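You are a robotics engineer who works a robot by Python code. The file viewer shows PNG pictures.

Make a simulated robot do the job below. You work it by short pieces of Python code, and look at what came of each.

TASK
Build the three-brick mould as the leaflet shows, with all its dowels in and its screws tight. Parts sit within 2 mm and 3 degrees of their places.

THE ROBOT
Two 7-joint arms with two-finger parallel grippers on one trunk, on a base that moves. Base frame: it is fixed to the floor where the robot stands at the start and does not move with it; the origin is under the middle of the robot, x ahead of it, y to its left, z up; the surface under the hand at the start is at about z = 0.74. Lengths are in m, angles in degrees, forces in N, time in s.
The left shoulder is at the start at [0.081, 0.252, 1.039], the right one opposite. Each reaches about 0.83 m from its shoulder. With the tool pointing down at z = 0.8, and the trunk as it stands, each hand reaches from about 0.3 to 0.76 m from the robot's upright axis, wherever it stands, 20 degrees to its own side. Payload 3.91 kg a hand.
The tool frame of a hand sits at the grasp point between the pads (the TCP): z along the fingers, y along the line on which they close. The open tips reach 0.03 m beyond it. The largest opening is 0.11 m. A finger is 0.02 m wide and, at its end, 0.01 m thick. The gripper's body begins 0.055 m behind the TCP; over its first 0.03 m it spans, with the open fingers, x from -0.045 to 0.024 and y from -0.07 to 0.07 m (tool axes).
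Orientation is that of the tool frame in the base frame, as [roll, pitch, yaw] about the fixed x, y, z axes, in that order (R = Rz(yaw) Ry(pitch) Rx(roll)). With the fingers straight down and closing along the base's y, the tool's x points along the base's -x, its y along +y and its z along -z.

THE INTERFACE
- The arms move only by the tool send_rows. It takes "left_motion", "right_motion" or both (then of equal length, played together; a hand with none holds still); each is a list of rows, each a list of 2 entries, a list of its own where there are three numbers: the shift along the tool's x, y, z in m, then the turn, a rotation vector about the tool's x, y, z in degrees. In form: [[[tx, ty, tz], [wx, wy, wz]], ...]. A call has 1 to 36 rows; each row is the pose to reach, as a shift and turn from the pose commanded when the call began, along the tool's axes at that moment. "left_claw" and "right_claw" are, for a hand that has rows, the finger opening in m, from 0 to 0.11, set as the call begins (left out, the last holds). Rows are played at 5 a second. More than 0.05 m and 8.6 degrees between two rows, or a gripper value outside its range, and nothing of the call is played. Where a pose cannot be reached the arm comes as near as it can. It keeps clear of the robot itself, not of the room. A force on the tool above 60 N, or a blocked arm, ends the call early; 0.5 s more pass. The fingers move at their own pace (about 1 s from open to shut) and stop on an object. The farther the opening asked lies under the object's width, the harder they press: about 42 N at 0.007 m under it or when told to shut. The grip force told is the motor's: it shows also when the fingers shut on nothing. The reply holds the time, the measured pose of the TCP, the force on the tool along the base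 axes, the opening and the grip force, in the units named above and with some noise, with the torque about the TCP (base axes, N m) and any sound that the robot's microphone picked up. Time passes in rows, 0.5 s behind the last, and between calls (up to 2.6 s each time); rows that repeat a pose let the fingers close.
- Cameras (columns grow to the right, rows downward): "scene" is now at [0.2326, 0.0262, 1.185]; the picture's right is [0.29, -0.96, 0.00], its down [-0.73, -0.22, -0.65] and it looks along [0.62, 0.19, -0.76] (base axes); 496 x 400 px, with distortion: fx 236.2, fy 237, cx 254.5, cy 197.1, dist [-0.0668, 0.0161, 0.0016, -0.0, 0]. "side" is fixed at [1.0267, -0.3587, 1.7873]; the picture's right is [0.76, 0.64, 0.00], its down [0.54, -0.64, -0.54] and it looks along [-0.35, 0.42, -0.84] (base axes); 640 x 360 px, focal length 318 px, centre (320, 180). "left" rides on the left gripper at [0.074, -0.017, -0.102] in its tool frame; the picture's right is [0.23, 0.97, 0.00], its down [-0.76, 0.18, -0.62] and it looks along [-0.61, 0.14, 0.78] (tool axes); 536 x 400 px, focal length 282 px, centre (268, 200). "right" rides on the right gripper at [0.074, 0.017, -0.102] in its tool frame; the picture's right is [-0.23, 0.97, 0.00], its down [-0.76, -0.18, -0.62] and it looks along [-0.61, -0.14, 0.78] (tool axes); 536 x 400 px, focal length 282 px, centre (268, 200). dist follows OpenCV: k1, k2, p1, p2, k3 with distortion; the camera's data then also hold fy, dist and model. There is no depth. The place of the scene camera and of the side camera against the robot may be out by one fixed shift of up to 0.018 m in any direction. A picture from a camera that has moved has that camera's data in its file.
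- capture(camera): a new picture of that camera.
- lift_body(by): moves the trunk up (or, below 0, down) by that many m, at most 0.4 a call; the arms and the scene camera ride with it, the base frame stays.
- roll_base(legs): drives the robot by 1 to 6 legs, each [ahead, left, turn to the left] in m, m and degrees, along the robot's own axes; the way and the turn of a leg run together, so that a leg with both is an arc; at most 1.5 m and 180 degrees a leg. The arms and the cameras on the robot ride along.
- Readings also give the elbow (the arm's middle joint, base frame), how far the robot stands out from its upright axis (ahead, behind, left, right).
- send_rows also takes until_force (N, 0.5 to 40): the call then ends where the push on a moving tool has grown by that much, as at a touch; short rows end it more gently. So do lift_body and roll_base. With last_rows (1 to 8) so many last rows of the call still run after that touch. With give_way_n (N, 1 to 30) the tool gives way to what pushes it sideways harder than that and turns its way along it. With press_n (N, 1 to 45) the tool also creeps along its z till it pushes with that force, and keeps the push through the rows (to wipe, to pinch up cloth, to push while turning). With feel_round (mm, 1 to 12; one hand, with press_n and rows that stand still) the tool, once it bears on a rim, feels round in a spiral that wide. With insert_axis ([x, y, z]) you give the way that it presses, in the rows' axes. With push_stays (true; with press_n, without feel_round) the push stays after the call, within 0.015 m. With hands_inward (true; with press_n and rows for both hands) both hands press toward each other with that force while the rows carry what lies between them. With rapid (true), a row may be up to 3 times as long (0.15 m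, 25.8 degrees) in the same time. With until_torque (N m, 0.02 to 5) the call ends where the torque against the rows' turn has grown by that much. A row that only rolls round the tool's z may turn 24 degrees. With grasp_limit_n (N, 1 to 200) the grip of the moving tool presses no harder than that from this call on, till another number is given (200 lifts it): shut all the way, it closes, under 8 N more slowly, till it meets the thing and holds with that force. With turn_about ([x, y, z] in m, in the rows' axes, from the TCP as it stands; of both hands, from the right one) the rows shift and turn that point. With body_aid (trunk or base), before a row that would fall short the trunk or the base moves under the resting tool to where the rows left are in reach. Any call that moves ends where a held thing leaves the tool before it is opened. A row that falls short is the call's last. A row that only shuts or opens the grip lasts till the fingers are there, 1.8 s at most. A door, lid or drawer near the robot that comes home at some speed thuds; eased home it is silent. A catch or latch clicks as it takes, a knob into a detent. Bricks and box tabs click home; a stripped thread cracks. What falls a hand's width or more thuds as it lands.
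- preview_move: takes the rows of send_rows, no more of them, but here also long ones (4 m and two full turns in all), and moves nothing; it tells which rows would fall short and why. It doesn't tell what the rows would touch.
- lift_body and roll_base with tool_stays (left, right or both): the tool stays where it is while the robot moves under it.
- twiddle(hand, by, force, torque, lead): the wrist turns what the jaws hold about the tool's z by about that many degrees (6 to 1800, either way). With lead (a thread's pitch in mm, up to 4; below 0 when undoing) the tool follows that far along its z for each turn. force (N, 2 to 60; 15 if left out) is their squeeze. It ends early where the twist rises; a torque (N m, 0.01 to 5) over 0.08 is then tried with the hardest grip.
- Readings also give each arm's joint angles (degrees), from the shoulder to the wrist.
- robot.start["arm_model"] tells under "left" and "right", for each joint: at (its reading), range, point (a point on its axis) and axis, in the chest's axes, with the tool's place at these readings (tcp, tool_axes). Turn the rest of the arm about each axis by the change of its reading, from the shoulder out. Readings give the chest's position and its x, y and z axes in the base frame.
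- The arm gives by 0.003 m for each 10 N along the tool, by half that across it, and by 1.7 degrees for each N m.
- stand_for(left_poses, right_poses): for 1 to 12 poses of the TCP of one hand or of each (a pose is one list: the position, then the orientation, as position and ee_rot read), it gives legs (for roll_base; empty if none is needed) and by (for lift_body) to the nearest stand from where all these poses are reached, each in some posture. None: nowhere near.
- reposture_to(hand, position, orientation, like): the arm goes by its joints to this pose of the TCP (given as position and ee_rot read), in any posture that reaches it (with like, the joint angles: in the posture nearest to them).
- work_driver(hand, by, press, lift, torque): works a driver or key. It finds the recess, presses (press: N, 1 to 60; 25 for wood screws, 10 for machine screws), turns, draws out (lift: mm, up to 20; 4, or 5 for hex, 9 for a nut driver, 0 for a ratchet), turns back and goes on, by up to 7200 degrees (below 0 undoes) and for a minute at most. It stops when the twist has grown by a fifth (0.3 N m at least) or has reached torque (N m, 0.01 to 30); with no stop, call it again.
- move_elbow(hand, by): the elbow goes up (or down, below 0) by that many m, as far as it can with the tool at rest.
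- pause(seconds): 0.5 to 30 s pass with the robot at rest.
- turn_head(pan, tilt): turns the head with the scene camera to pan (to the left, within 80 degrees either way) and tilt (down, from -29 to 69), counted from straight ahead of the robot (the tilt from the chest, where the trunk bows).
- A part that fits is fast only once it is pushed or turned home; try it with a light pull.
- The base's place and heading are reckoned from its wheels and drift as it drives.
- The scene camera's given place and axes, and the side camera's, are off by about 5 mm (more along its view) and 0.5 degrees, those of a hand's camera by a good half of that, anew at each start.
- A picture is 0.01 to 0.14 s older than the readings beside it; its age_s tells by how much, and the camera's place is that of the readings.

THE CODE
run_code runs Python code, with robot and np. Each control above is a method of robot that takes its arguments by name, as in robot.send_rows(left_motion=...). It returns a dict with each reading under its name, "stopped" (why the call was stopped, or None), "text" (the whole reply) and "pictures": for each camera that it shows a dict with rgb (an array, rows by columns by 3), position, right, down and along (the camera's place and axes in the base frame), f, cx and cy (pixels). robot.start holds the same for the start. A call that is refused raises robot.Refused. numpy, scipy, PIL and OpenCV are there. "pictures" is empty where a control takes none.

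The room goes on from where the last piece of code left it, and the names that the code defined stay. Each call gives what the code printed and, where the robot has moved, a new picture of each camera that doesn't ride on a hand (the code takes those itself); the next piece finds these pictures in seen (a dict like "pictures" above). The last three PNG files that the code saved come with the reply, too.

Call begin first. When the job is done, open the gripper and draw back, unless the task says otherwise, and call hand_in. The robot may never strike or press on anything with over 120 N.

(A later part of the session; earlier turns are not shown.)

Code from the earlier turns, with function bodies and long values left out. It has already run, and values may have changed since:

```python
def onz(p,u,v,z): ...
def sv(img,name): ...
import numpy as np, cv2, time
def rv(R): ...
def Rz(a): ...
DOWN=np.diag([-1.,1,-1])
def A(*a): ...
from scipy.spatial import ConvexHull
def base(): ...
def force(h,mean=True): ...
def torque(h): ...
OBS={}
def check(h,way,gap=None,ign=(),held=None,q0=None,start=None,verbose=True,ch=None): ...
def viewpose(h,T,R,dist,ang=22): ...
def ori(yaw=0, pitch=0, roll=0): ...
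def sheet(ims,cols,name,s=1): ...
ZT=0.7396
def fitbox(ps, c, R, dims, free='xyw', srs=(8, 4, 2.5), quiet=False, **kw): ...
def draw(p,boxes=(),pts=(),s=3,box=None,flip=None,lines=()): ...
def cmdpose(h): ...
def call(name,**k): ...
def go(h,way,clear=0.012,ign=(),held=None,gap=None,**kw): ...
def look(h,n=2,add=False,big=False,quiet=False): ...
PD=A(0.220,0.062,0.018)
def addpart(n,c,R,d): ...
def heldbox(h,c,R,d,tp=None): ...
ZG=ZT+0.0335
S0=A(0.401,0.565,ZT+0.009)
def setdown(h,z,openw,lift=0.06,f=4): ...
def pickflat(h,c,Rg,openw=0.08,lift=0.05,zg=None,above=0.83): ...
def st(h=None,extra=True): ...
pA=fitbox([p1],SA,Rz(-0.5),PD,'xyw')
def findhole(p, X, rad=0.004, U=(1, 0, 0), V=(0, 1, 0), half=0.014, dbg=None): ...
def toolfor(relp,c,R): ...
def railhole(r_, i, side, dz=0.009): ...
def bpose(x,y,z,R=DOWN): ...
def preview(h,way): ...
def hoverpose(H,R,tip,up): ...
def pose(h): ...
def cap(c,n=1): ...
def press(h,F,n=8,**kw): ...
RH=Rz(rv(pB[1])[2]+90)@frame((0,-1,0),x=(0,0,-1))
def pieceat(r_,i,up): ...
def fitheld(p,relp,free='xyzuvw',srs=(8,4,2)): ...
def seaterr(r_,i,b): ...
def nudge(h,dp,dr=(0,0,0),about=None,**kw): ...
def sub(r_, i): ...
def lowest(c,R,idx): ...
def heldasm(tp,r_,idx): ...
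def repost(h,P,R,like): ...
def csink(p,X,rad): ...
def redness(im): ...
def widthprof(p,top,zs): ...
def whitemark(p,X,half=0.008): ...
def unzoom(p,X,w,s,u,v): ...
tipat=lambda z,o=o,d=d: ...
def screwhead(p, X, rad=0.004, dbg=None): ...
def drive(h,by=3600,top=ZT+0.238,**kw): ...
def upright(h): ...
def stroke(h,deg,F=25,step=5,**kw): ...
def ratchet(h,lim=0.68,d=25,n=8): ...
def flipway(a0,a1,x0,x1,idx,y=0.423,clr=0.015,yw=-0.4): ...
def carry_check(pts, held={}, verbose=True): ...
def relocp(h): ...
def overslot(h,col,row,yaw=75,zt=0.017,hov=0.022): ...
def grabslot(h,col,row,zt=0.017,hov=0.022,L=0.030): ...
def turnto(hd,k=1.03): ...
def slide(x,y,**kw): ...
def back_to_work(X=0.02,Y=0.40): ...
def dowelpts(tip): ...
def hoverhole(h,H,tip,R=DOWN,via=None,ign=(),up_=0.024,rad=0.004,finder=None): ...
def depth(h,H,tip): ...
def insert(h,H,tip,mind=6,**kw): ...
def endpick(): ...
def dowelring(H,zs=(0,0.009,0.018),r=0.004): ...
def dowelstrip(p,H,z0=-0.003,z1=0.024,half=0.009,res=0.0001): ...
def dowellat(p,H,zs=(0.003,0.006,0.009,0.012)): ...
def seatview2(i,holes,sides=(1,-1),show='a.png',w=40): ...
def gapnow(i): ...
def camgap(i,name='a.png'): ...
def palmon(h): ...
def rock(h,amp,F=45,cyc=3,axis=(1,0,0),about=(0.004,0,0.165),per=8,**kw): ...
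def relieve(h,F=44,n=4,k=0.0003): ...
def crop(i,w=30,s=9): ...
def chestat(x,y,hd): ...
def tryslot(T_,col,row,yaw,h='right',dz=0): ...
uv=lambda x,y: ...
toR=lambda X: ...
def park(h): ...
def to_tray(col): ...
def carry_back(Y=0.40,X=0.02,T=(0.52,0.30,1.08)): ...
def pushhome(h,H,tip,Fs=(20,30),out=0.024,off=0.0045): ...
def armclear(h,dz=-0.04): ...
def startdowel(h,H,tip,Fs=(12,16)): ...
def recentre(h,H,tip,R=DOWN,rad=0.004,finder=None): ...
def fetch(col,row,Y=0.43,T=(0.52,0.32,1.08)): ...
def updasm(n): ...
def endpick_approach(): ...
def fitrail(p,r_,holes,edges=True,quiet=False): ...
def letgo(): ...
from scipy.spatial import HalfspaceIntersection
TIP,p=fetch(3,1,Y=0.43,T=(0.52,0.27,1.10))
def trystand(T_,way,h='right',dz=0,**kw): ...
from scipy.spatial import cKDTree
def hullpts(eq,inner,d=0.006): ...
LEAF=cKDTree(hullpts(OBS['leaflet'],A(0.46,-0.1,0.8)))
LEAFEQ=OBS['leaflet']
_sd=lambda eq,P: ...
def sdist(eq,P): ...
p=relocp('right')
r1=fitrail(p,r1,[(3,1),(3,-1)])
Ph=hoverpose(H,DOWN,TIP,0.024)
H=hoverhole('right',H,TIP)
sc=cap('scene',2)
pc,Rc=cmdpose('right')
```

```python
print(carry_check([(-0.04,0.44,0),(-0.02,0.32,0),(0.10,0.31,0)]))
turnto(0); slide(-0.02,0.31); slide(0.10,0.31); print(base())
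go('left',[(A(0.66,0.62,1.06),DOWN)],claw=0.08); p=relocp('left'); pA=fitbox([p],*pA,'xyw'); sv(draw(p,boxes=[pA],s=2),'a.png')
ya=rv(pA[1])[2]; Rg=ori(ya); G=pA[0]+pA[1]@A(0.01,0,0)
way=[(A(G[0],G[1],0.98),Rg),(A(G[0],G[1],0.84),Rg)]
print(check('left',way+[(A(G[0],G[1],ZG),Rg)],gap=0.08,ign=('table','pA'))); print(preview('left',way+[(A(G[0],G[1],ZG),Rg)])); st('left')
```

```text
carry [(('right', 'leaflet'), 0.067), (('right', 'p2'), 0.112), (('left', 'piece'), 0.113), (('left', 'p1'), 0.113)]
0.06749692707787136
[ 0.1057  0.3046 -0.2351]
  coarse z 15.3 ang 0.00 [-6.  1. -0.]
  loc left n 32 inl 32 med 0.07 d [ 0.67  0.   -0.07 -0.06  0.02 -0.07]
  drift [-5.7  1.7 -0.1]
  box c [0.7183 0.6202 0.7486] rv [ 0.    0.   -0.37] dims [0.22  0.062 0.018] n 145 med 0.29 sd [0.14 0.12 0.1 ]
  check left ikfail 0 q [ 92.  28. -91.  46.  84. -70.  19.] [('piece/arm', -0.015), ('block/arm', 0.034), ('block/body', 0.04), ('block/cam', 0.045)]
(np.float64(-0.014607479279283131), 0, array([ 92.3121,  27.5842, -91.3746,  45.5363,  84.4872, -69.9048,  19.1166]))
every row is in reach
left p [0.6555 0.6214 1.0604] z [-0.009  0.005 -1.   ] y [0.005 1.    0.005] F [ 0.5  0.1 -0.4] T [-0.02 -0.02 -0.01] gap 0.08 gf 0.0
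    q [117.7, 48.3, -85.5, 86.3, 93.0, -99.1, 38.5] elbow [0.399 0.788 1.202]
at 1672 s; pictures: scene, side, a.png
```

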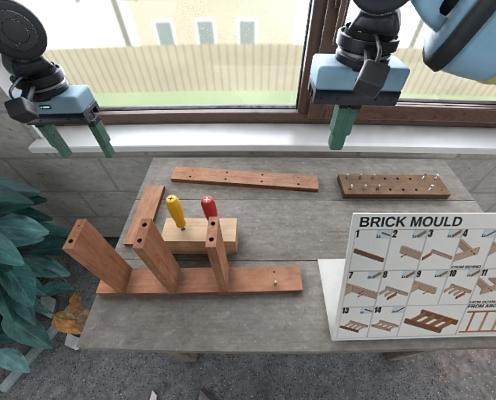

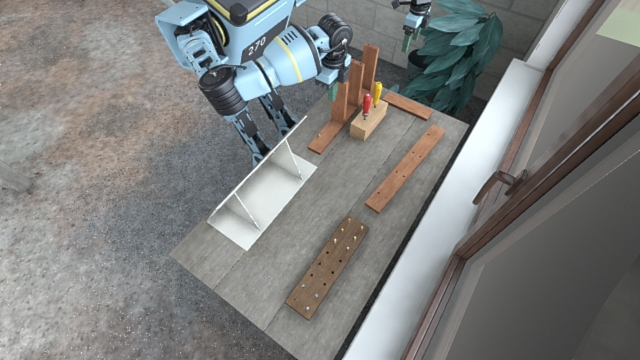

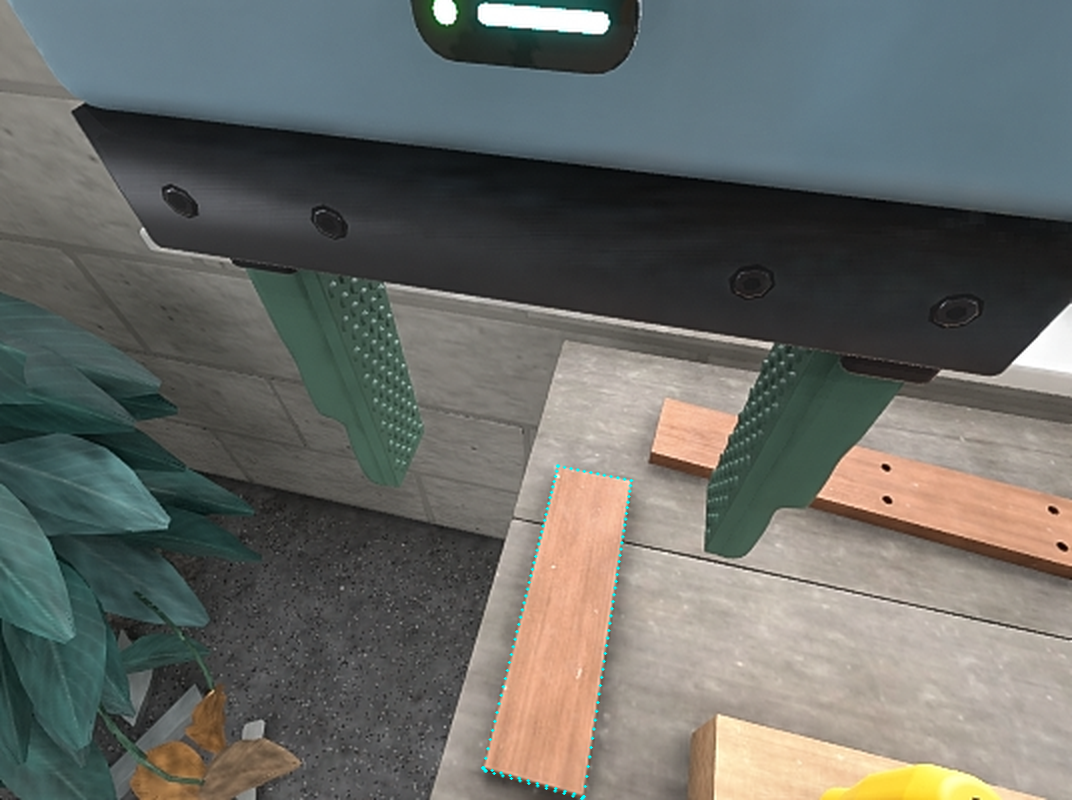

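```python
KDC={}
from scipy.optimize import linprog
def kdof(eq):
    k=eq.tobytes()
    if k not in KDC:
        r=linprog([0,0,0,-1],A_ub=np.c_[eq[:,:3],np.ones(len(eq))],b_ub=-eq[:,3],bounds=[(None,None)]*4); V=HalfspaceIntersection(eq,r.x[:3]).intersections
        KDC[k]=None if np.ptp(V,axis=0).max()>0.7 else cKDTree(hullpts(eq,r.x[:3]))
    return KDC[k]
def sdist(eq,P):
    d=_sd(eq,P)
    if len(P)<60 and 0<d.min()<0.12:
        kd=kdof(eq)
        if kd is not None: return np.where(d>0,kd.query(P)[0],d)
    return d
print(check('left',way+[(A(G[0],G[1],ZG),Rg)],gap=0.08,ign=('table','pA')))
go('left',[(A(G[0],G[1],0.98),Rg),(A(G[0],G[1],0.90),Rg)]); st('left')
call('move_elbow',hand='left',by=0.06); st('left')
print(check('left',[(A(G[0],G[1],ZG),Rg)],gap=0.08,ign=('table','pA')))
```

```text
check left ikfail 0 q [ 92.  28. -91.  46.  84. -70.  19.] [('piece/arm', 0.006), ('block/body', 0.04), ('block/cam', 0.045), ('block/fing', 0.056)]
(np.float64(0.006092803030655541), 0, array([ 92.3121,  27.5842, -91.3746,  45.5363,  84.4872, -69.9048,  19.1166]))
left p [0.728  0.6204 0.8993] z [ 0.002  0.002 -1.   ] y [0.005 1.    0.002] F [ 0.5  0.2 -0.7] T [ 0.   -0.01  0.01] gap 0.08 gf 0.1
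    q [103.6, 35.8, -90.2, 61.6, 86.1, -81.9, 26.2] elbow [0.441 0.73  1.134]
left p [0.7285 0.6202 0.8996] z [ 0.004  0.003 -1.   ] y [0.005 1.    0.003] F [ 0.2  0.1 -0.9] T [-0.04 -0.02  0.02] gap 0.08 gf 0.0
    q [117.2, 32.6, -119.3, 61.3, 107.2, -69.1, 24.6] elbow [0.454 0.718 1.193]
  check left ikfail 0 q [ 102.   25. -119.   45.  108.  -60.   18.] [('piece/arm', 0.023), ('block/body', 0.04), ('block/cam', 0.045), ('block/fing', 0.056)]
(np.float64(0.023432403281462122), 0, array([ 101.7398,   25.2156, -118.8038,   45.4046,  107.7179,  -59.9305,   17.8347]))
at 1675 s; pictures: scene, side
```

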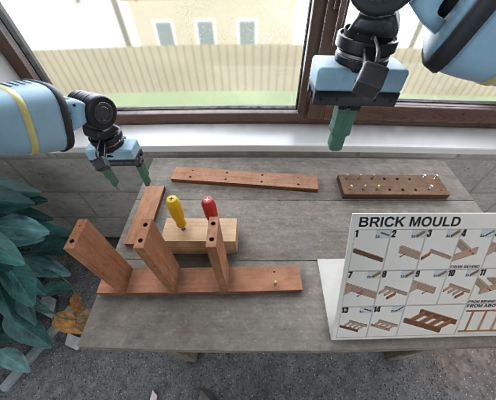

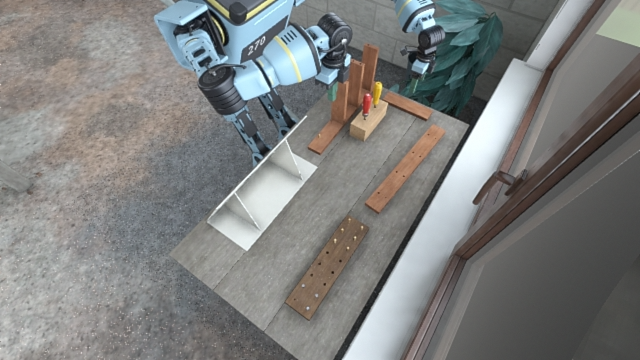

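```python
go('left',[(A(G[0],G[1],0.81),Rg)],ign=('pA',),step=0.015); st('left')
d,_,_=check('left',[(A(G[0],G[1],ZG),Rg)],gap=0.08,ign=('table','pA')); assert d>0.015
tp=pickflat('left',G,Rg)
relC=(tp[1].T@(pA[0]-tp[0]),tp[1].T@pA[1]); relC[0][1]=0; print(relC)
HC=heldbox('left',*pA,tp=tp); del OBS['pA']
pc,Rc=cmdpose('left')
go('left',[(A(pc[0],pc[1],1.08),Rc),(A(0.58,0.62,1.11),ori(-45))],held=HC)
print(carry_check([(0.02,0.31,0),(0.02,0.43,0)],held={'left':HC}))
slide(0.02,0.31); slide(0.02,0.43); print(base())
go('right',[(A(0.50,0.26,1.10),DOWN)]); p=relocp('right'); r1=fitrail(p,r1,[(3,-1)]); updasm(3); st('left')
```

```text
left p [0.7283 0.6193 0.8121] z [ 0.002  0.002 -1.   ] y [0.005 1.    0.002] F [-0.  -0.8  0.8] T [ 0.02  0.03 -0.01] gap 0.08 gf 0.0
    q [106.9, 28.2, -119.0, 52.0, 106.5, -62.4, 21.0] elbow [0.462 0.693 1.133]
  check left ikfail 0 q [ 102.   25. -118.   46.  107.  -60.   18.] [('piece/arm', 0.023), ('block/body', 0.04), ('block/cam', 0.045), ('block/fing', 0.056)]
left p [0.7283 0.6204 0.7734] z [ 0.002  0.002 -1.   ] y [0.005 1.    0.002] F [-0.4  0.1 -0.2] T [ 0.02 -0.11 -0.03] gap 0.0616 gf 42.0
left p [0.7286 0.6212 0.8224] z [ 0.002  0.002 -1.   ] y [0.005 1.    0.002] F [ 0.1 -0.1 -1.3] T [ 0.01 -0.02  0.04] gap 0.0616 gf 42.1
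(array([0.01  , 0.    , 0.0248]), array([[-1.    , -0.0011, -0.0017],
       [-0.0011,  1.    ,  0.0017],
       [ 0.0017,  0.0017, -1.    ]]))
  carry [(('right', 'leaflet'), 0.067), (('left', 'piece'), 0.098), (('left', 'p1'), 0.098), (('right', 'p2'), 0.111)]
0.06708259240894177
[ 0.0186  0.4285 -0.7031]
  coarse z 29.0 ang 0.00 [ 2. -1. -0.]
  loc right n 227 inl 210 med 0.09 d [ 0.15  0.23 -0.7  -0.11  0.01  0.12]
  drift [ 1.8 -1.8  0.1]
  rail right [0.5102 0.4254 0.7486] yaw 90.95 holes 1
left p [0.5005 0.7361 1.1092] z [ 0.001 -0.001 -1.   ] y [ 0.704  0.71  -0.   ] F [ 0.8  0.5 -1.8] T [-0.04 -0.01  0.  ] gap 0.0616 gf 41.9
    q [146.5, 55.0, -114.0, 103.3, 109.3, -90.3, -0.3] elbow [0.262 0.933 1.286]
at 1690 s; pictures: scene, side
```

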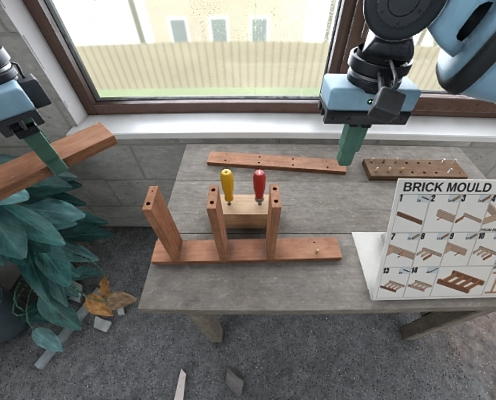

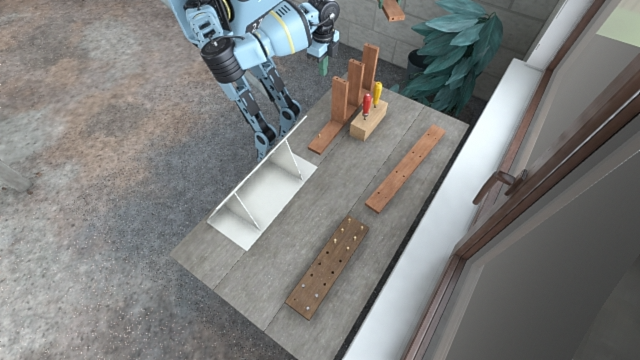

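```python
Ps,Rs_=toolfor(relC,S0+A(-0.002,0,0),Rz(-90)); print(Ps,rv(Rs_@ori(-90).T))
way=[(A(0.42,0.66,1.10),ori(-80)),(A(0.39,Ps[1],1.06),Rs_),(A(0.39,Ps[1],0.86),Rs_),(Ps+A(0,0,0.03),Rs_)]
print(check('left',way,held=HC)); go('left',way,held=HC,clear=0.008); st('left')
setdown('left',Ps[2],0.08,lift=0.07)
p=look('left',3); pS=fitbox([p],S0,Rz(90),PD,'xyw'); sv(draw(p,boxes=[pS],s=2),'b.png')
```

```text
[0.399  0.555  0.7734] [-0.0999 -0.1001  0.0632]
  check left ikfail 0 q [ 113.   28. -126.  116.   73.  -58.    3.] [('p1/body', 0.015), ('piece/body', 0.019), ('piece/arm', 0.028), ('table/held', 0.03)]
(np.float64(0.014820008951553942), 0, array([ 113.0519,   28.25  , -126.1091,  115.8773,   72.9484,  -57.8841,    2.7989]))
left p [0.3981 0.5528 0.8034] z [ 0.002 -0.002 -1.   ] y [ 1.    -0.001  0.002] F [-0.   0.3 -2.2] T [-0.05 -0.    0.01] gap 0.0616 gf 42.5
    q [112.4, 29.0, -125.3, 116.3, 72.3, -58.7, 2.6] elbow [0.38  0.818 1.162]
  stopped: stopped in row 7 (left hand): the force on the tool changed by as much as was asked
left p [0.4005 0.5539 0.7723] z [ 0.002 -0.002 -1.   ] y [ 1.    -0.001  0.002] F [-0.1 -0.2  0.6] T [-0.07  0.05 -0.02] gap 0.0616 gf 41.8
  loc: too few matches 1
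  box c [0.3986 0.5691 0.7486] rv [ 0.    0.   90.13] dims [0.22  0.062 0.018] n 91 med 0.17 sd [0.06 0.17 0.07]
at 1700 s; pictures: scene, side, b.png
```

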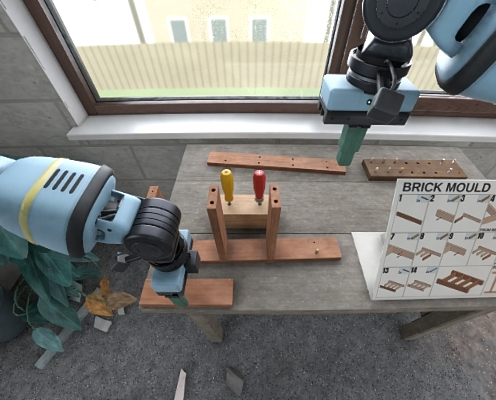

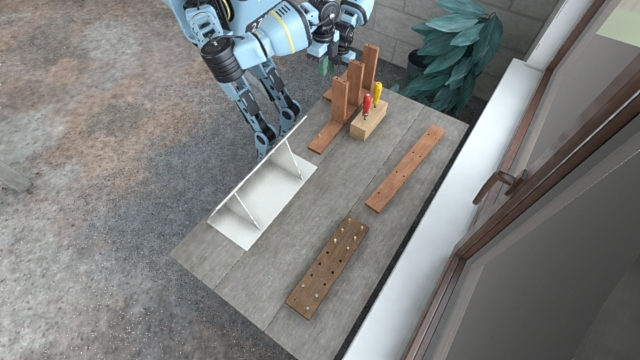

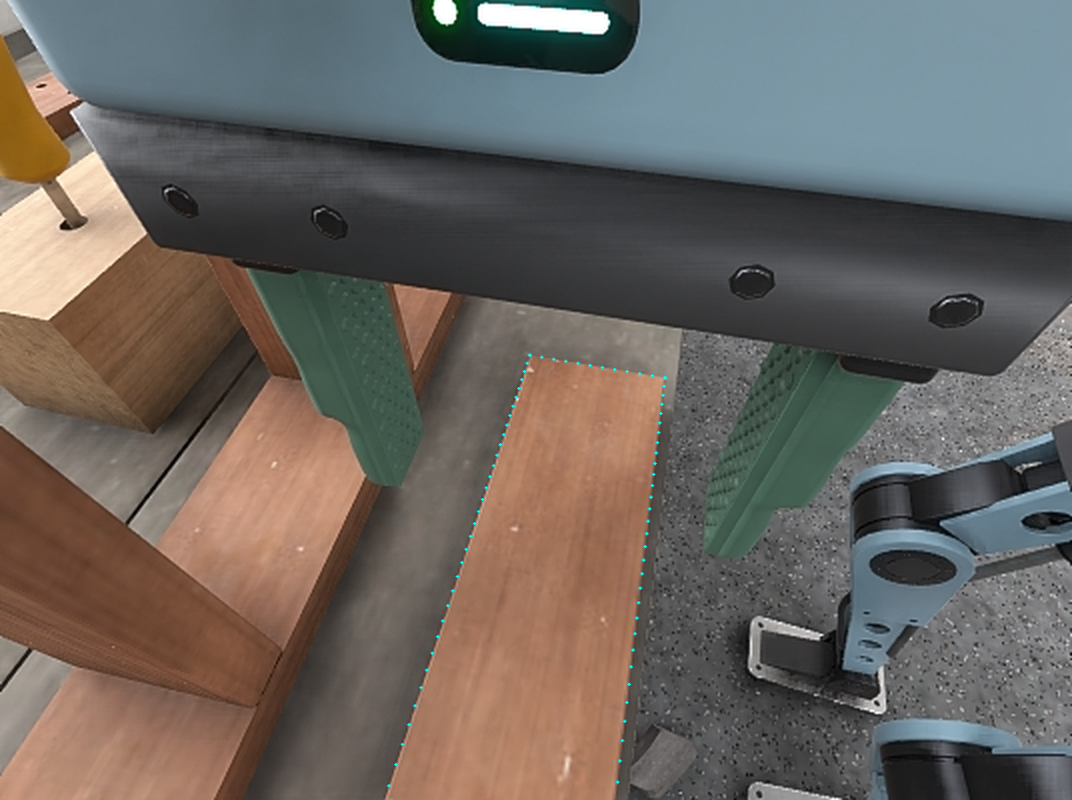

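```python
pS=(A(0.399,0.567,0.7486),pS[1],PD); addpart('pS',*pS); XB=pS[0][0]
go('left',[(A(0.38,0.555,0.89),ori(-90)),(A(0.38,0.70,0.89),ori(-90)),(A(0.40,0.76,0.89),ori(-90))],clear=0.01)
call('move_elbow',hand='left',by=-0.08); st('left')
go('left',[(A(XB,0.75,0.84),ori(-90,0,-45)),(A(XB,0.73,0.756),RH)],clear=0.01); st('left')
p=cap('left',2); sv(draw(p,boxes=[pS],s=2),'a.png')
```

```text
left p [0.3998 0.7607 0.891 ] z [-0.    -0.003 -1.   ] y [ 1.    -0.001  0.   ] F [0.2 0.6 0.1] T [-0.04 -0.   -0.03] gap 0.0796 gf 0.1
    q [76.3, 72.6, -67.9, 125.7, 74.2, -85.5, -38.2] elbow [0.187 0.985 1.11 ]
left p [0.3986 0.7299 0.7569] z [-0.001 -1.    -0.001] y [ 1.    -0.001  0.001] F [ 0.2  0.  -0.9] T [-0.02 -0.   -0.01] gap 0.0796 gf 0.1
    q [38.0, 48.4, -46.2, 60.5, 152.6, -86.9, -127.5] elbow [0.162 0.911 0.953]
at 1708 s; pictures: scene, side, a.png
```

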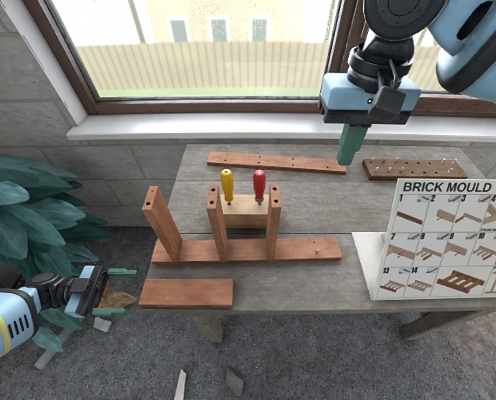

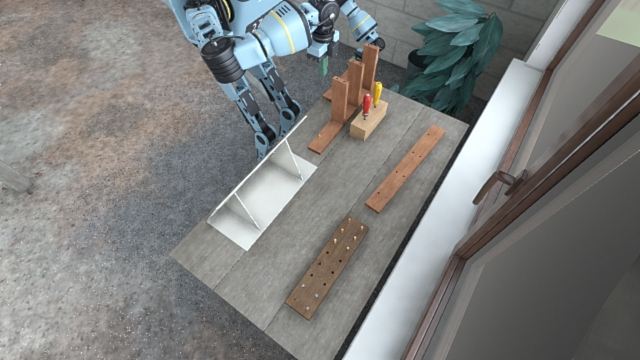

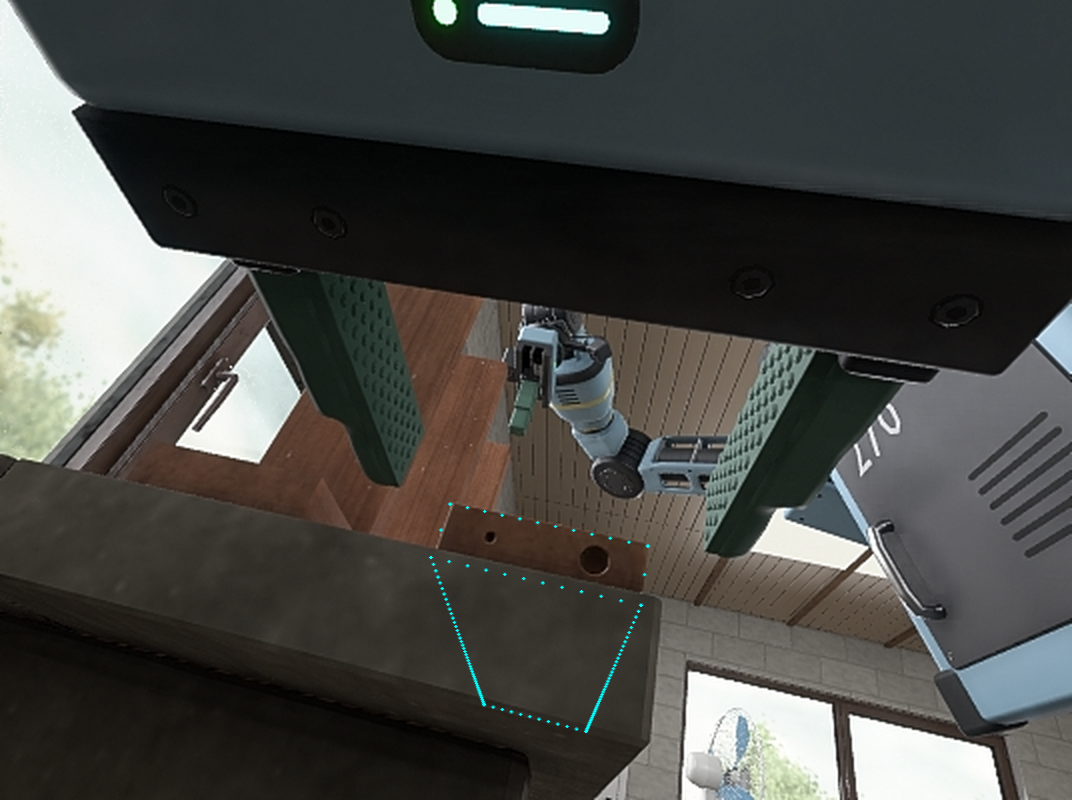

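```python
relB=endpick(); HP=heldbox('left',relB[0],relB[1],PD,tp=(np.zeros(3),np.eye(3)))
go('left',[(A(0.37,0.66,0.88),RH),(A(0.37,0.63,0.99),ori(-90,0,-45)),(A(0.38,0.55,1.03),ori(-90))],held=HP)
go('right',[(A(0.45,0.20,1.11),ori(10))])
print(carry_check([(-0.02,0.28,0)],held={'left':HP})); turnto(0); slide(-0.02,0.28); print(base())
Ph,Rh=toolfor(relB,*pieceat(r1,3,0.045)); addpart('held',*pieceat(r1,3,0.045),PD)
for yv in(30,20,10):
    P,R=viewpose('right',railhole(r1,3,0,0.02),Rz(yv)@ori(0,42,0),0.265)
    way=[(A(0.36,0.10,1.06),ori(10,0,0)),(A(0.37,0.16,0.96),Rz(yv)@ori(0,15,0)),(P+A(-0.02,0,0.02),R),(P,R)]
    print(yv,P); check('right',way,gap=0.07); print(preview('right',way))
del OBS['held']
```

```text
left p [0.3985 0.6362 0.7531] z [-0.003 -1.     0.003] y [ 1.    -0.003  0.002] F [0.1 0.2 0.1] T [0. 0. 0.] gap 0.062 gf 42.0
left p [0.3978 0.6367 0.7929] z [-0.001 -1.    -0.001] y [ 1.    -0.001  0.002] F [ 0.  -0.4 -1.2] T [ 0.1  -0.01 -0.01] gap 0.062 gf 42.3
  carry [(('left', 'piece'), 0.05), (('left', 'p1'), 0.05), (('right', 'leaflet'), 0.064), (('left', 'p2'), 0.082)]
0.050076168745365135
[-0.0203  0.2753  0.1291]
30 [0.4079 0.1968 0.8577]
  check right ikfail 0 q [  87.   41. -100.  127.   18.  -65.   74.] [('leaflet/fing', 0.015), ('leaflet/body', 0.016), ('held/fing', 0.05), ('held/body', 0.066)]
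every row is in reach
20 [0.4019 0.2158 0.8577]
  check right ikfail 0 q [  91.   32. -105.  127.   16.  -76.   88.] [('leaflet/fing', 0.029), ('leaflet/body', 0.032), ('held/fing', 0.043), ('held/body', 0.068)]
every row is in reach
10 [0.3992 0.2355 0.8577]
  check right ikfail 0 q [  94.   23. -109.  124.   19.  -86.  102.] [('leaflet/fing', 0.035), ('leaflet/body', 0.045), ('held/fing', 0.049), ('p2/fing', 0.069)]
every row is in reach
at 1723 s; pictures: scene, side
```

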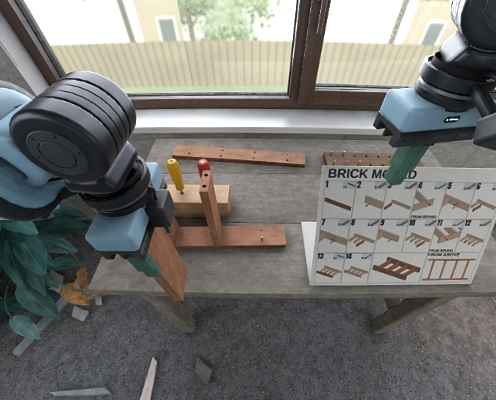

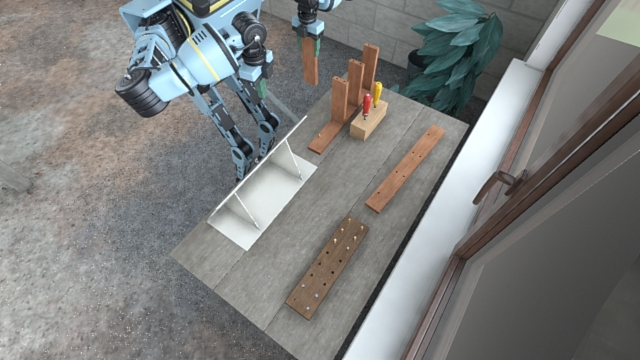

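```python
go('left',[(A(0.39,0.28,1.03),ori(-90)),(A(0.43,Ph[1],1.03),Rh),(Ph+A(0,0,0.035),Rh),(Ph,Rh)],held=HP); st('left')
addpart('held',*pieceat(r1,3,0.045),PD); yv=22
P,R=viewpose('right',railhole(r1,3,0,0.02),Rz(yv)@ori(0,42,0),0.265)
go('right',[(A(0.36,0.08,1.06),ori(10,0,0)),(A(0.365,0.16,0.96),Rz(yv)@ori(0,15,0)),(P+A(-0.02,0,0.02),R),(P,R)],claw=0.07); del OBS['held']; st('right')
p=look('right',2); r1=fitbox([p],*r1,'xyw',srs=(5,2.5)); r1=fitrail(p,r1,[(3,-1)])
pl=cap('left',3); b,relB=fitheld(pl,relB); print(relB)
e,a,bot=seatview2(3,[(3,-1)],sides=(1,))
```

```text
left p [0.5123 0.2373 0.9802] z [-0.007 -0.005 -1.   ] y [ 1.     0.014 -0.007] F [ 1.   0.4 -1.4] T [-0.01  0.02 -0.02] gap 0.062 gf 42.1
    q [107.5, 1.9, -84.6, 69.4, 84.3, -93.2, -22.2] elbow [0.364 0.51  1.155]
right p [0.4026 0.213  0.8583] z [ 0.623  0.25  -0.741] y [-0.371  0.929  0.001] F [ 0.7  0.5 -0.1] T [-0.03 -0.01  0.  ] gap 0.0691 gf 0.1
    q [89.6, 33.7, -104.2, 127.1, 15.8, -74.3, 86.1] elbow [ 0.303 -0.136  1.059]
  loc right n 54 inl 51 med 0.05 d [ 0.48  2.04 -0.96 -0.03  0.06  0.12]
  box c [0.5098 0.4257 0.7486] rv [ 0.    0.   90.97] dims [0.501 0.062 0.018] n 233 med 0.17 sd [0.09 0.12 0.04]
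  rail right [0.51   0.4253 0.7486] yaw 90.98 holes 1
  box c [0.512  0.2407 0.91  ] rv [ 68.2   69.72 -69.25] dims [0.22  0.062 0.018] n 264 med 0.14 sd [0.04 0.09 0.14 0.06 0.03 0.16]
(array([0.0037, 0.0001, 0.0706]), array([[-0.0013, -0.    , -1.    ],
       [-0.0017,  1.    ,  0.    ],
       [ 1.    ,  0.0017, -0.0013]]))
lat [-0.1] left [  1.6  -0.8 -42.5] right [ -4.1  -3.7 -42.8] joint [  1.6  -2.3 -44.9] ang [ 0.39 -0.48  0.05]
at 1729 s; pictures: scene, side, a.png
```

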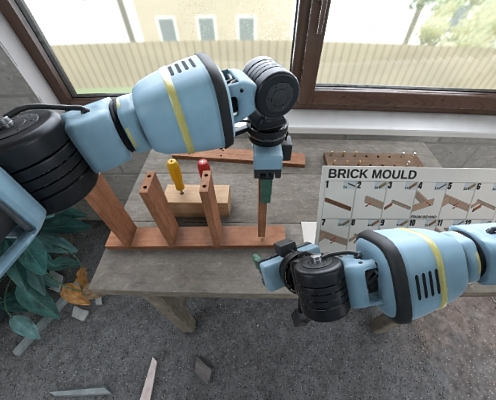

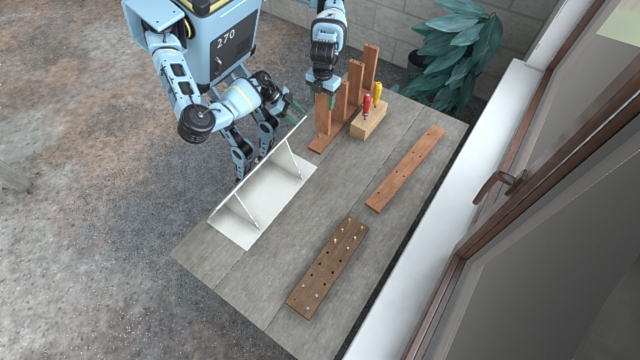

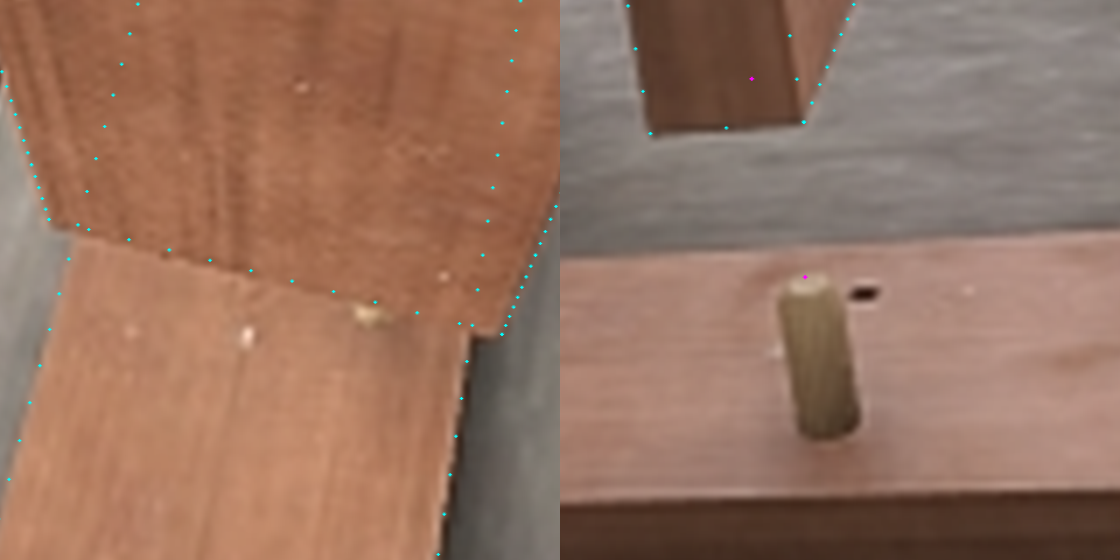

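```python
nudge('left',A(e[0],e[1],e[2]+0.030),a*0.8,about=bot,step=0.007,hold=2)
e,a,bot=seatview2(3,[(3,-1)],sides=(1,))
nudge('left',A(e[0],e[1],e[2]+0.024),a*0.5,about=bot,step=0.007,hold=2)
e,a,bot=seatview2(3,[(3,-1)],sides=(1,))
```

```text
lat [-0.1] left [ -0.7   1.6 -28.8] right [ -5.8  -1.8 -28.2] joint [ -0.7  -0.6 -30.3] ang [-0.14 -0.   -0.1 ]
lat [-0.1] left [  1.1   0.4 -23.4] right [ -3.9  -1.3 -22. ] joint [  1.1  -0.1 -24.2] ang [-0.1  -0.05 -0.09]
at 1730 s; pictures: scene, side, a.png
```

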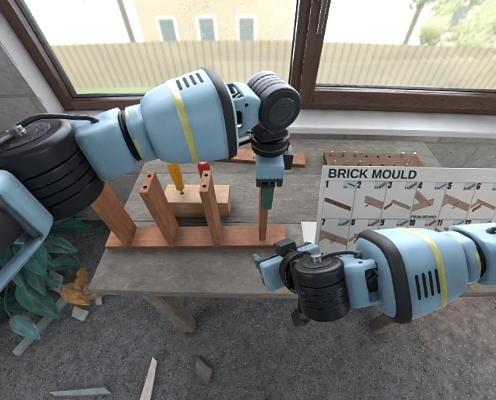

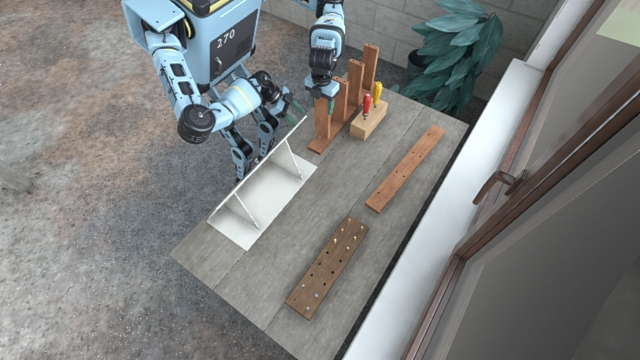

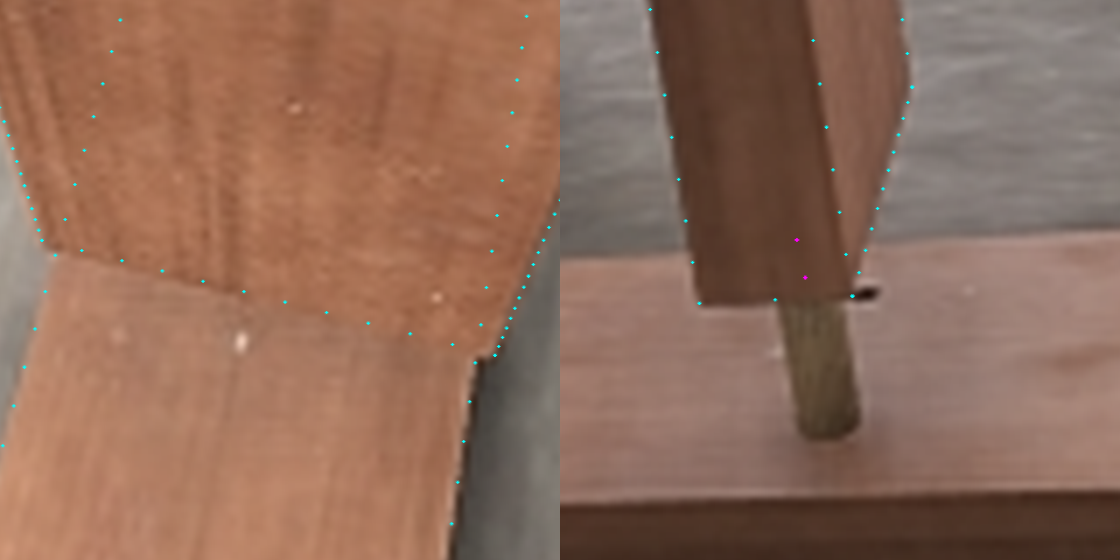

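```python
nudge('left',A(0.0007,0,-0.002),hold=1)
r=nudge('left',A(0,0,-0.012),step=0.0015,until_force=4); g=gapnow(3); print('gap',g,force('left'))
press('left',10,8); g=gapnow(3); print('gap',g,force('left'),torque('left'))
if g<15:
    for F in(20,28): press('left',F,8); print('gap',gapnow(3),force('left').round(1),torque('left').round(2))
    tp=pose('left'); print('ang',seaterr(r1,3,(tp[0]+tp[1]@relB[0],tp[1]@relB[1]))[1])
```

```text
stopped: stopped in row 8 (left hand): the force on the tool changed by as much as was asked
gap 12.5 [ 0.0158 -0.1994 -4.8   ]
gap 10.3 [-0.1288  0.9929  7.59  ] [0.0886 0.1475 0.01  ]
gap 7.1 [-0.2  2.  15.5] [0.07 0.3  0.02]
gap 2.7 [-0.5  2.7 23.7] [ 0.18  0.36 -0.04]
ang [-0.0235 -0.0963  0.1506]
at 1739 s; pictures: scene, side, a.png
```

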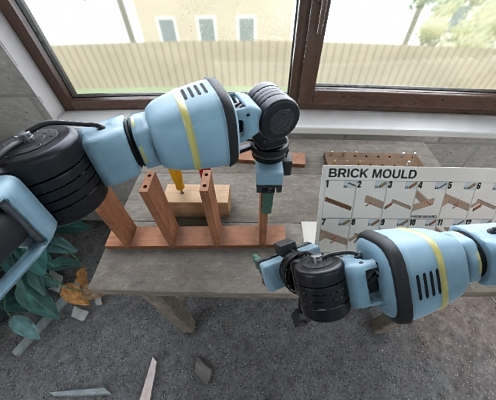

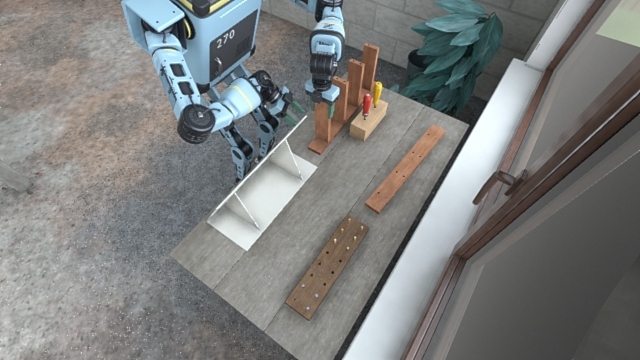

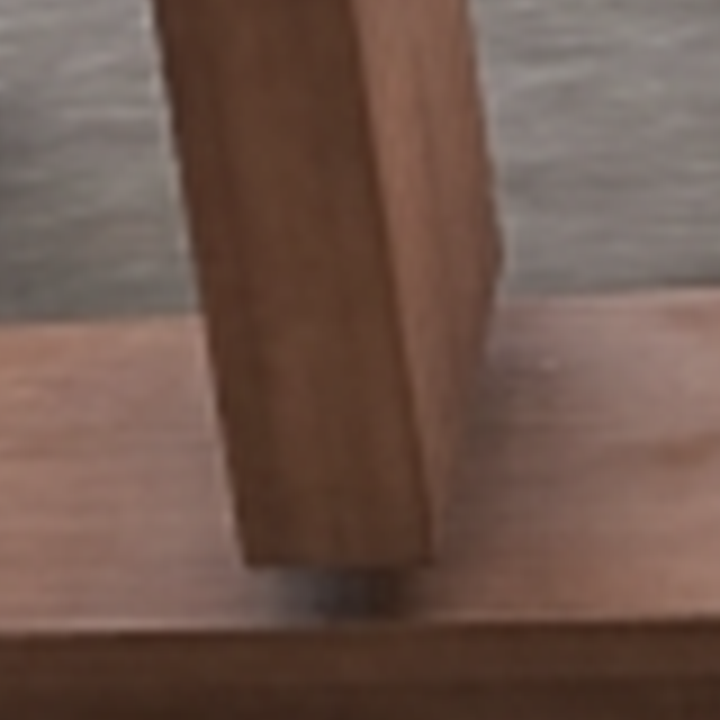

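```python
palmon('left'); ims=[]
for F in (30,40,45):
    r=press('left',F,8); print(F,'z',pose('left')[0],force('left').round(1),torque('left').round(2)); ims.append(crop(3))
    if r['stopped']: break
relieve('left'); r=rock('left',0.5,F=44,cyc=2); print(pose('left')[0]); ims.append(crop(3)); sheet(ims[-3:],3,'a.png')
```

```text
stopped: stopped in row 10 (left hand): the force on the tool changed by as much as was asked
left p [0.5136 0.2327 0.9267] z [ 0.002  0.002 -1.   ] y [1.    0.014 0.002] F [ 0.1  0.1 -0. ] T [ 0.03 -0.01  0.  ] gap 0.062 gf 41.9
30 z [0.5135 0.2325 0.9264] [-0.3  1.4 24. ] [ 0.22  0.28 -0.02]
40 z [0.5129 0.2326 0.9216] [-0.5  2.3 37. ] [0.33 0.37 0.  ]
45 z [0.5127 0.2326 0.9216] [-0.9  3.  43.8] [ 0.31  0.44 -0.02]
[0.5125 0.2327 0.9216]
at 1755 s; pictures: scene, side, a.png
```

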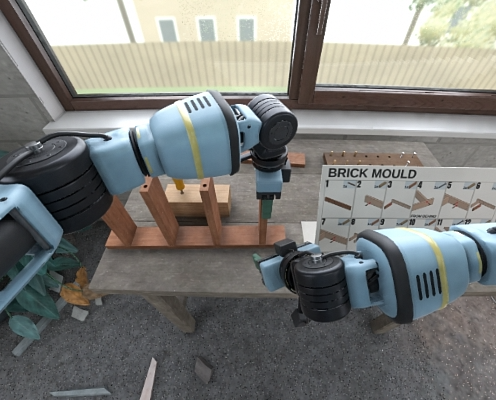

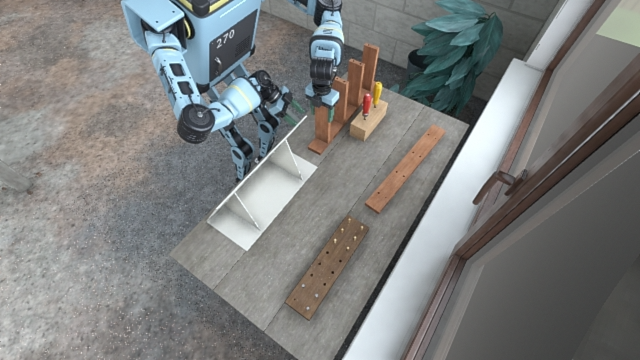

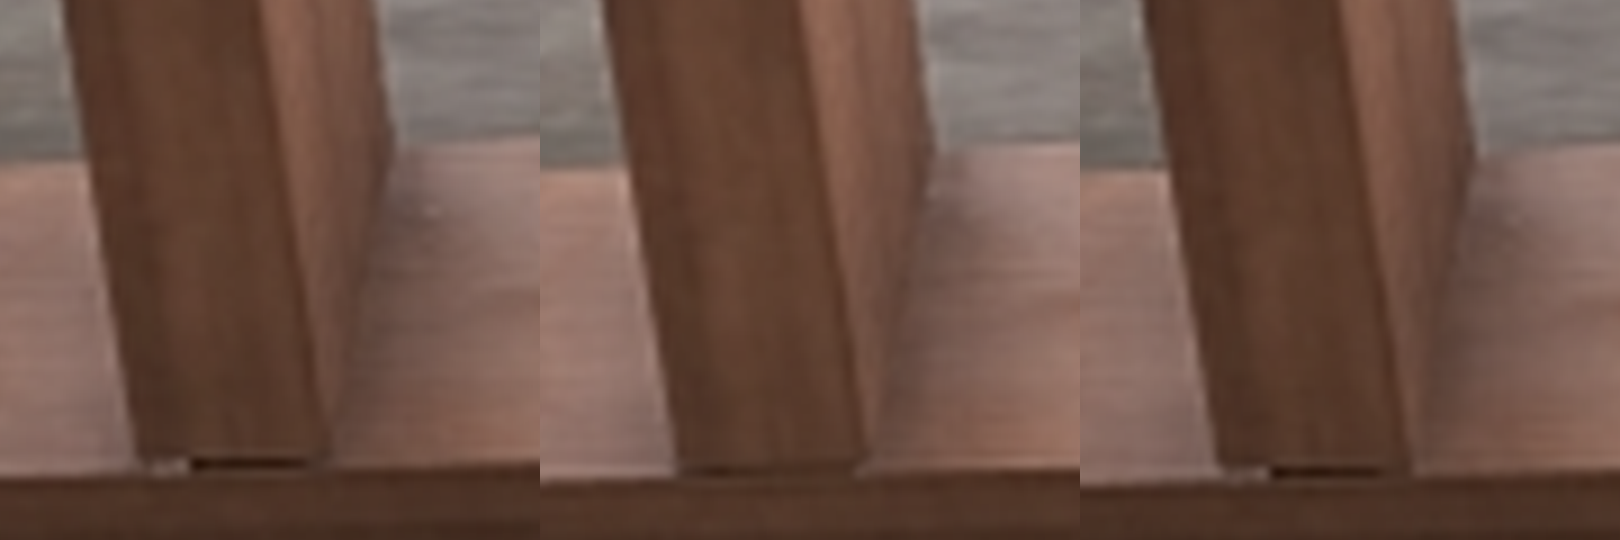

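```python
letgo(); updasm(4)
go('right',[(A(0.36,0.15,0.97),Rz(yv)@ori(0,15,0)),(A(0.38,0.06,1.11),ori(5))],claw=0.05)
TOPZ=ZT+0.238
go('left',[(A(0.52,0.33,1.12),ori(-40)),(A(0.585,0.42,1.13),ori(0,-8,0))],claw=0.11)
p=look('left',3)
def tophole(r_,i,s_): return railhole(r_,i,s_,0.009+0.22)
O=[]
for i in range(4):
    for s_ in(1,-1):
        f=findhole(p,tophole(r1,i,s_),0.0015 if i in(0,3) and s_<0 else 0.004,half=0.010)
        print(i,s_,None if f is None else (((f[0]-tophole(r1,i,s_))*1000).round(1),round(f[1]*2000,1),round(f[2],2)))
sv(draw(p,boxes=[sub(r1,i) for i in range(4)],s=2),'a.png')
```

```text
left p [0.5124 0.2337 1.0607] z [-0.002 -0.    -1.   ] y [ 1.     0.014 -0.002] F [0.8 0.8 0.6] T [0.01 0.03 0.  ] gap 0.0847 gf 0.1
  loc left n 358 inl 329 med 0.08 d [-0.89  1.7   1.22 -0.08 -0.13  0.03]
0 1 (array([-0.6, -0.6,  0. ]), np.float64(8.3), 0.79)
0 -1 (array([-0.6, -0. ,  0. ]), np.float64(2.7), 0.68)
1 1 (array([-0.6, -0.2,  0. ]), np.float64(8.2), 0.83)
1 -1 (array([-0.6, -0.2,  0. ]), np.float64(8.2), 0.84)
2 1 None
2 -1 (array([-0.4,  0. ,  0. ]), np.float64(8.2), 0.83)
3 1 None
3 -1 None
at 1766 s; pictures: scene, side, a.png
```

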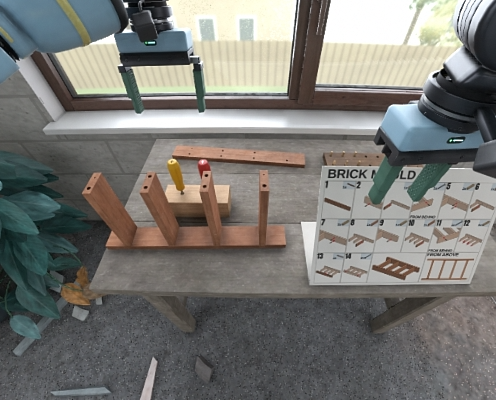

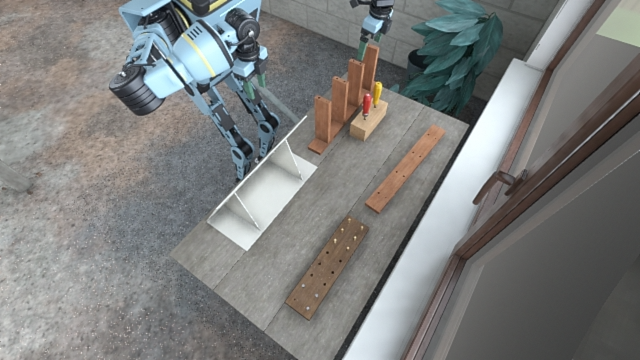

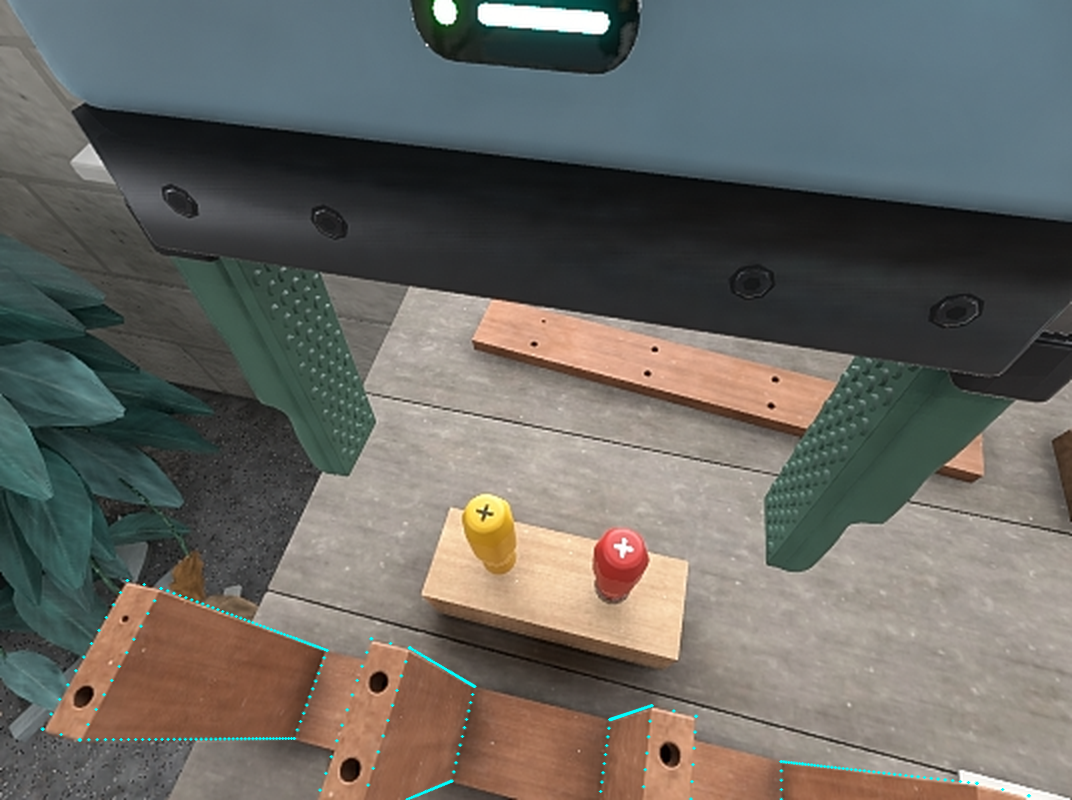

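```python
go('left',[(A(0.53,0.33,1.13),ori(0,-8,0))],claw=0.11)
p=look('left',3)
for i in range(4):
    for s_ in(1,-1):
        f=findhole(p,tophole(r1,i,s_),0.0015 if i in(0,3) and s_<0 else 0.004,half=0.010)
        print(i,s_,None if f is None else (((f[0]-tophole(r1,i,s_))*1000).round(1),round(f[1]*2000,1),round(f[2],2)))
sv(draw(p,boxes=[sub(r1,i) for i in range(4)],s=2),'a.png')
```

```text
loc left n 272 inl 253 med 0.10 d [ 0.02  1.91 -0.17  0.01 -0.19  0.01]
0 1 None
0 -1 (array([-1.3, -0.9,  0. ]), np.float64(2.8), 0.63)
1 1 (array([-1.2, -0.8,  0. ]), np.float64(8.2), 0.82)
1 -1 (array([-1.3, -0.7,  0. ]), np.float64(8.1), 0.83)
2 1 (array([-0.9, -0. ,  0. ]), np.float64(8.1), 0.86)
2 -1 (array([-1.1, -0. ,  0. ]), np.float64(8.2), 0.86)
3 1 (array([-0.9,  0.4,  0. ]), np.float64(8.2), 0.83)
3 -1 (array([-1. ,  0.5,  0. ]), np.float64(2.8), 0.76)
at 1768 s; pictures: scene, side, a.png
```

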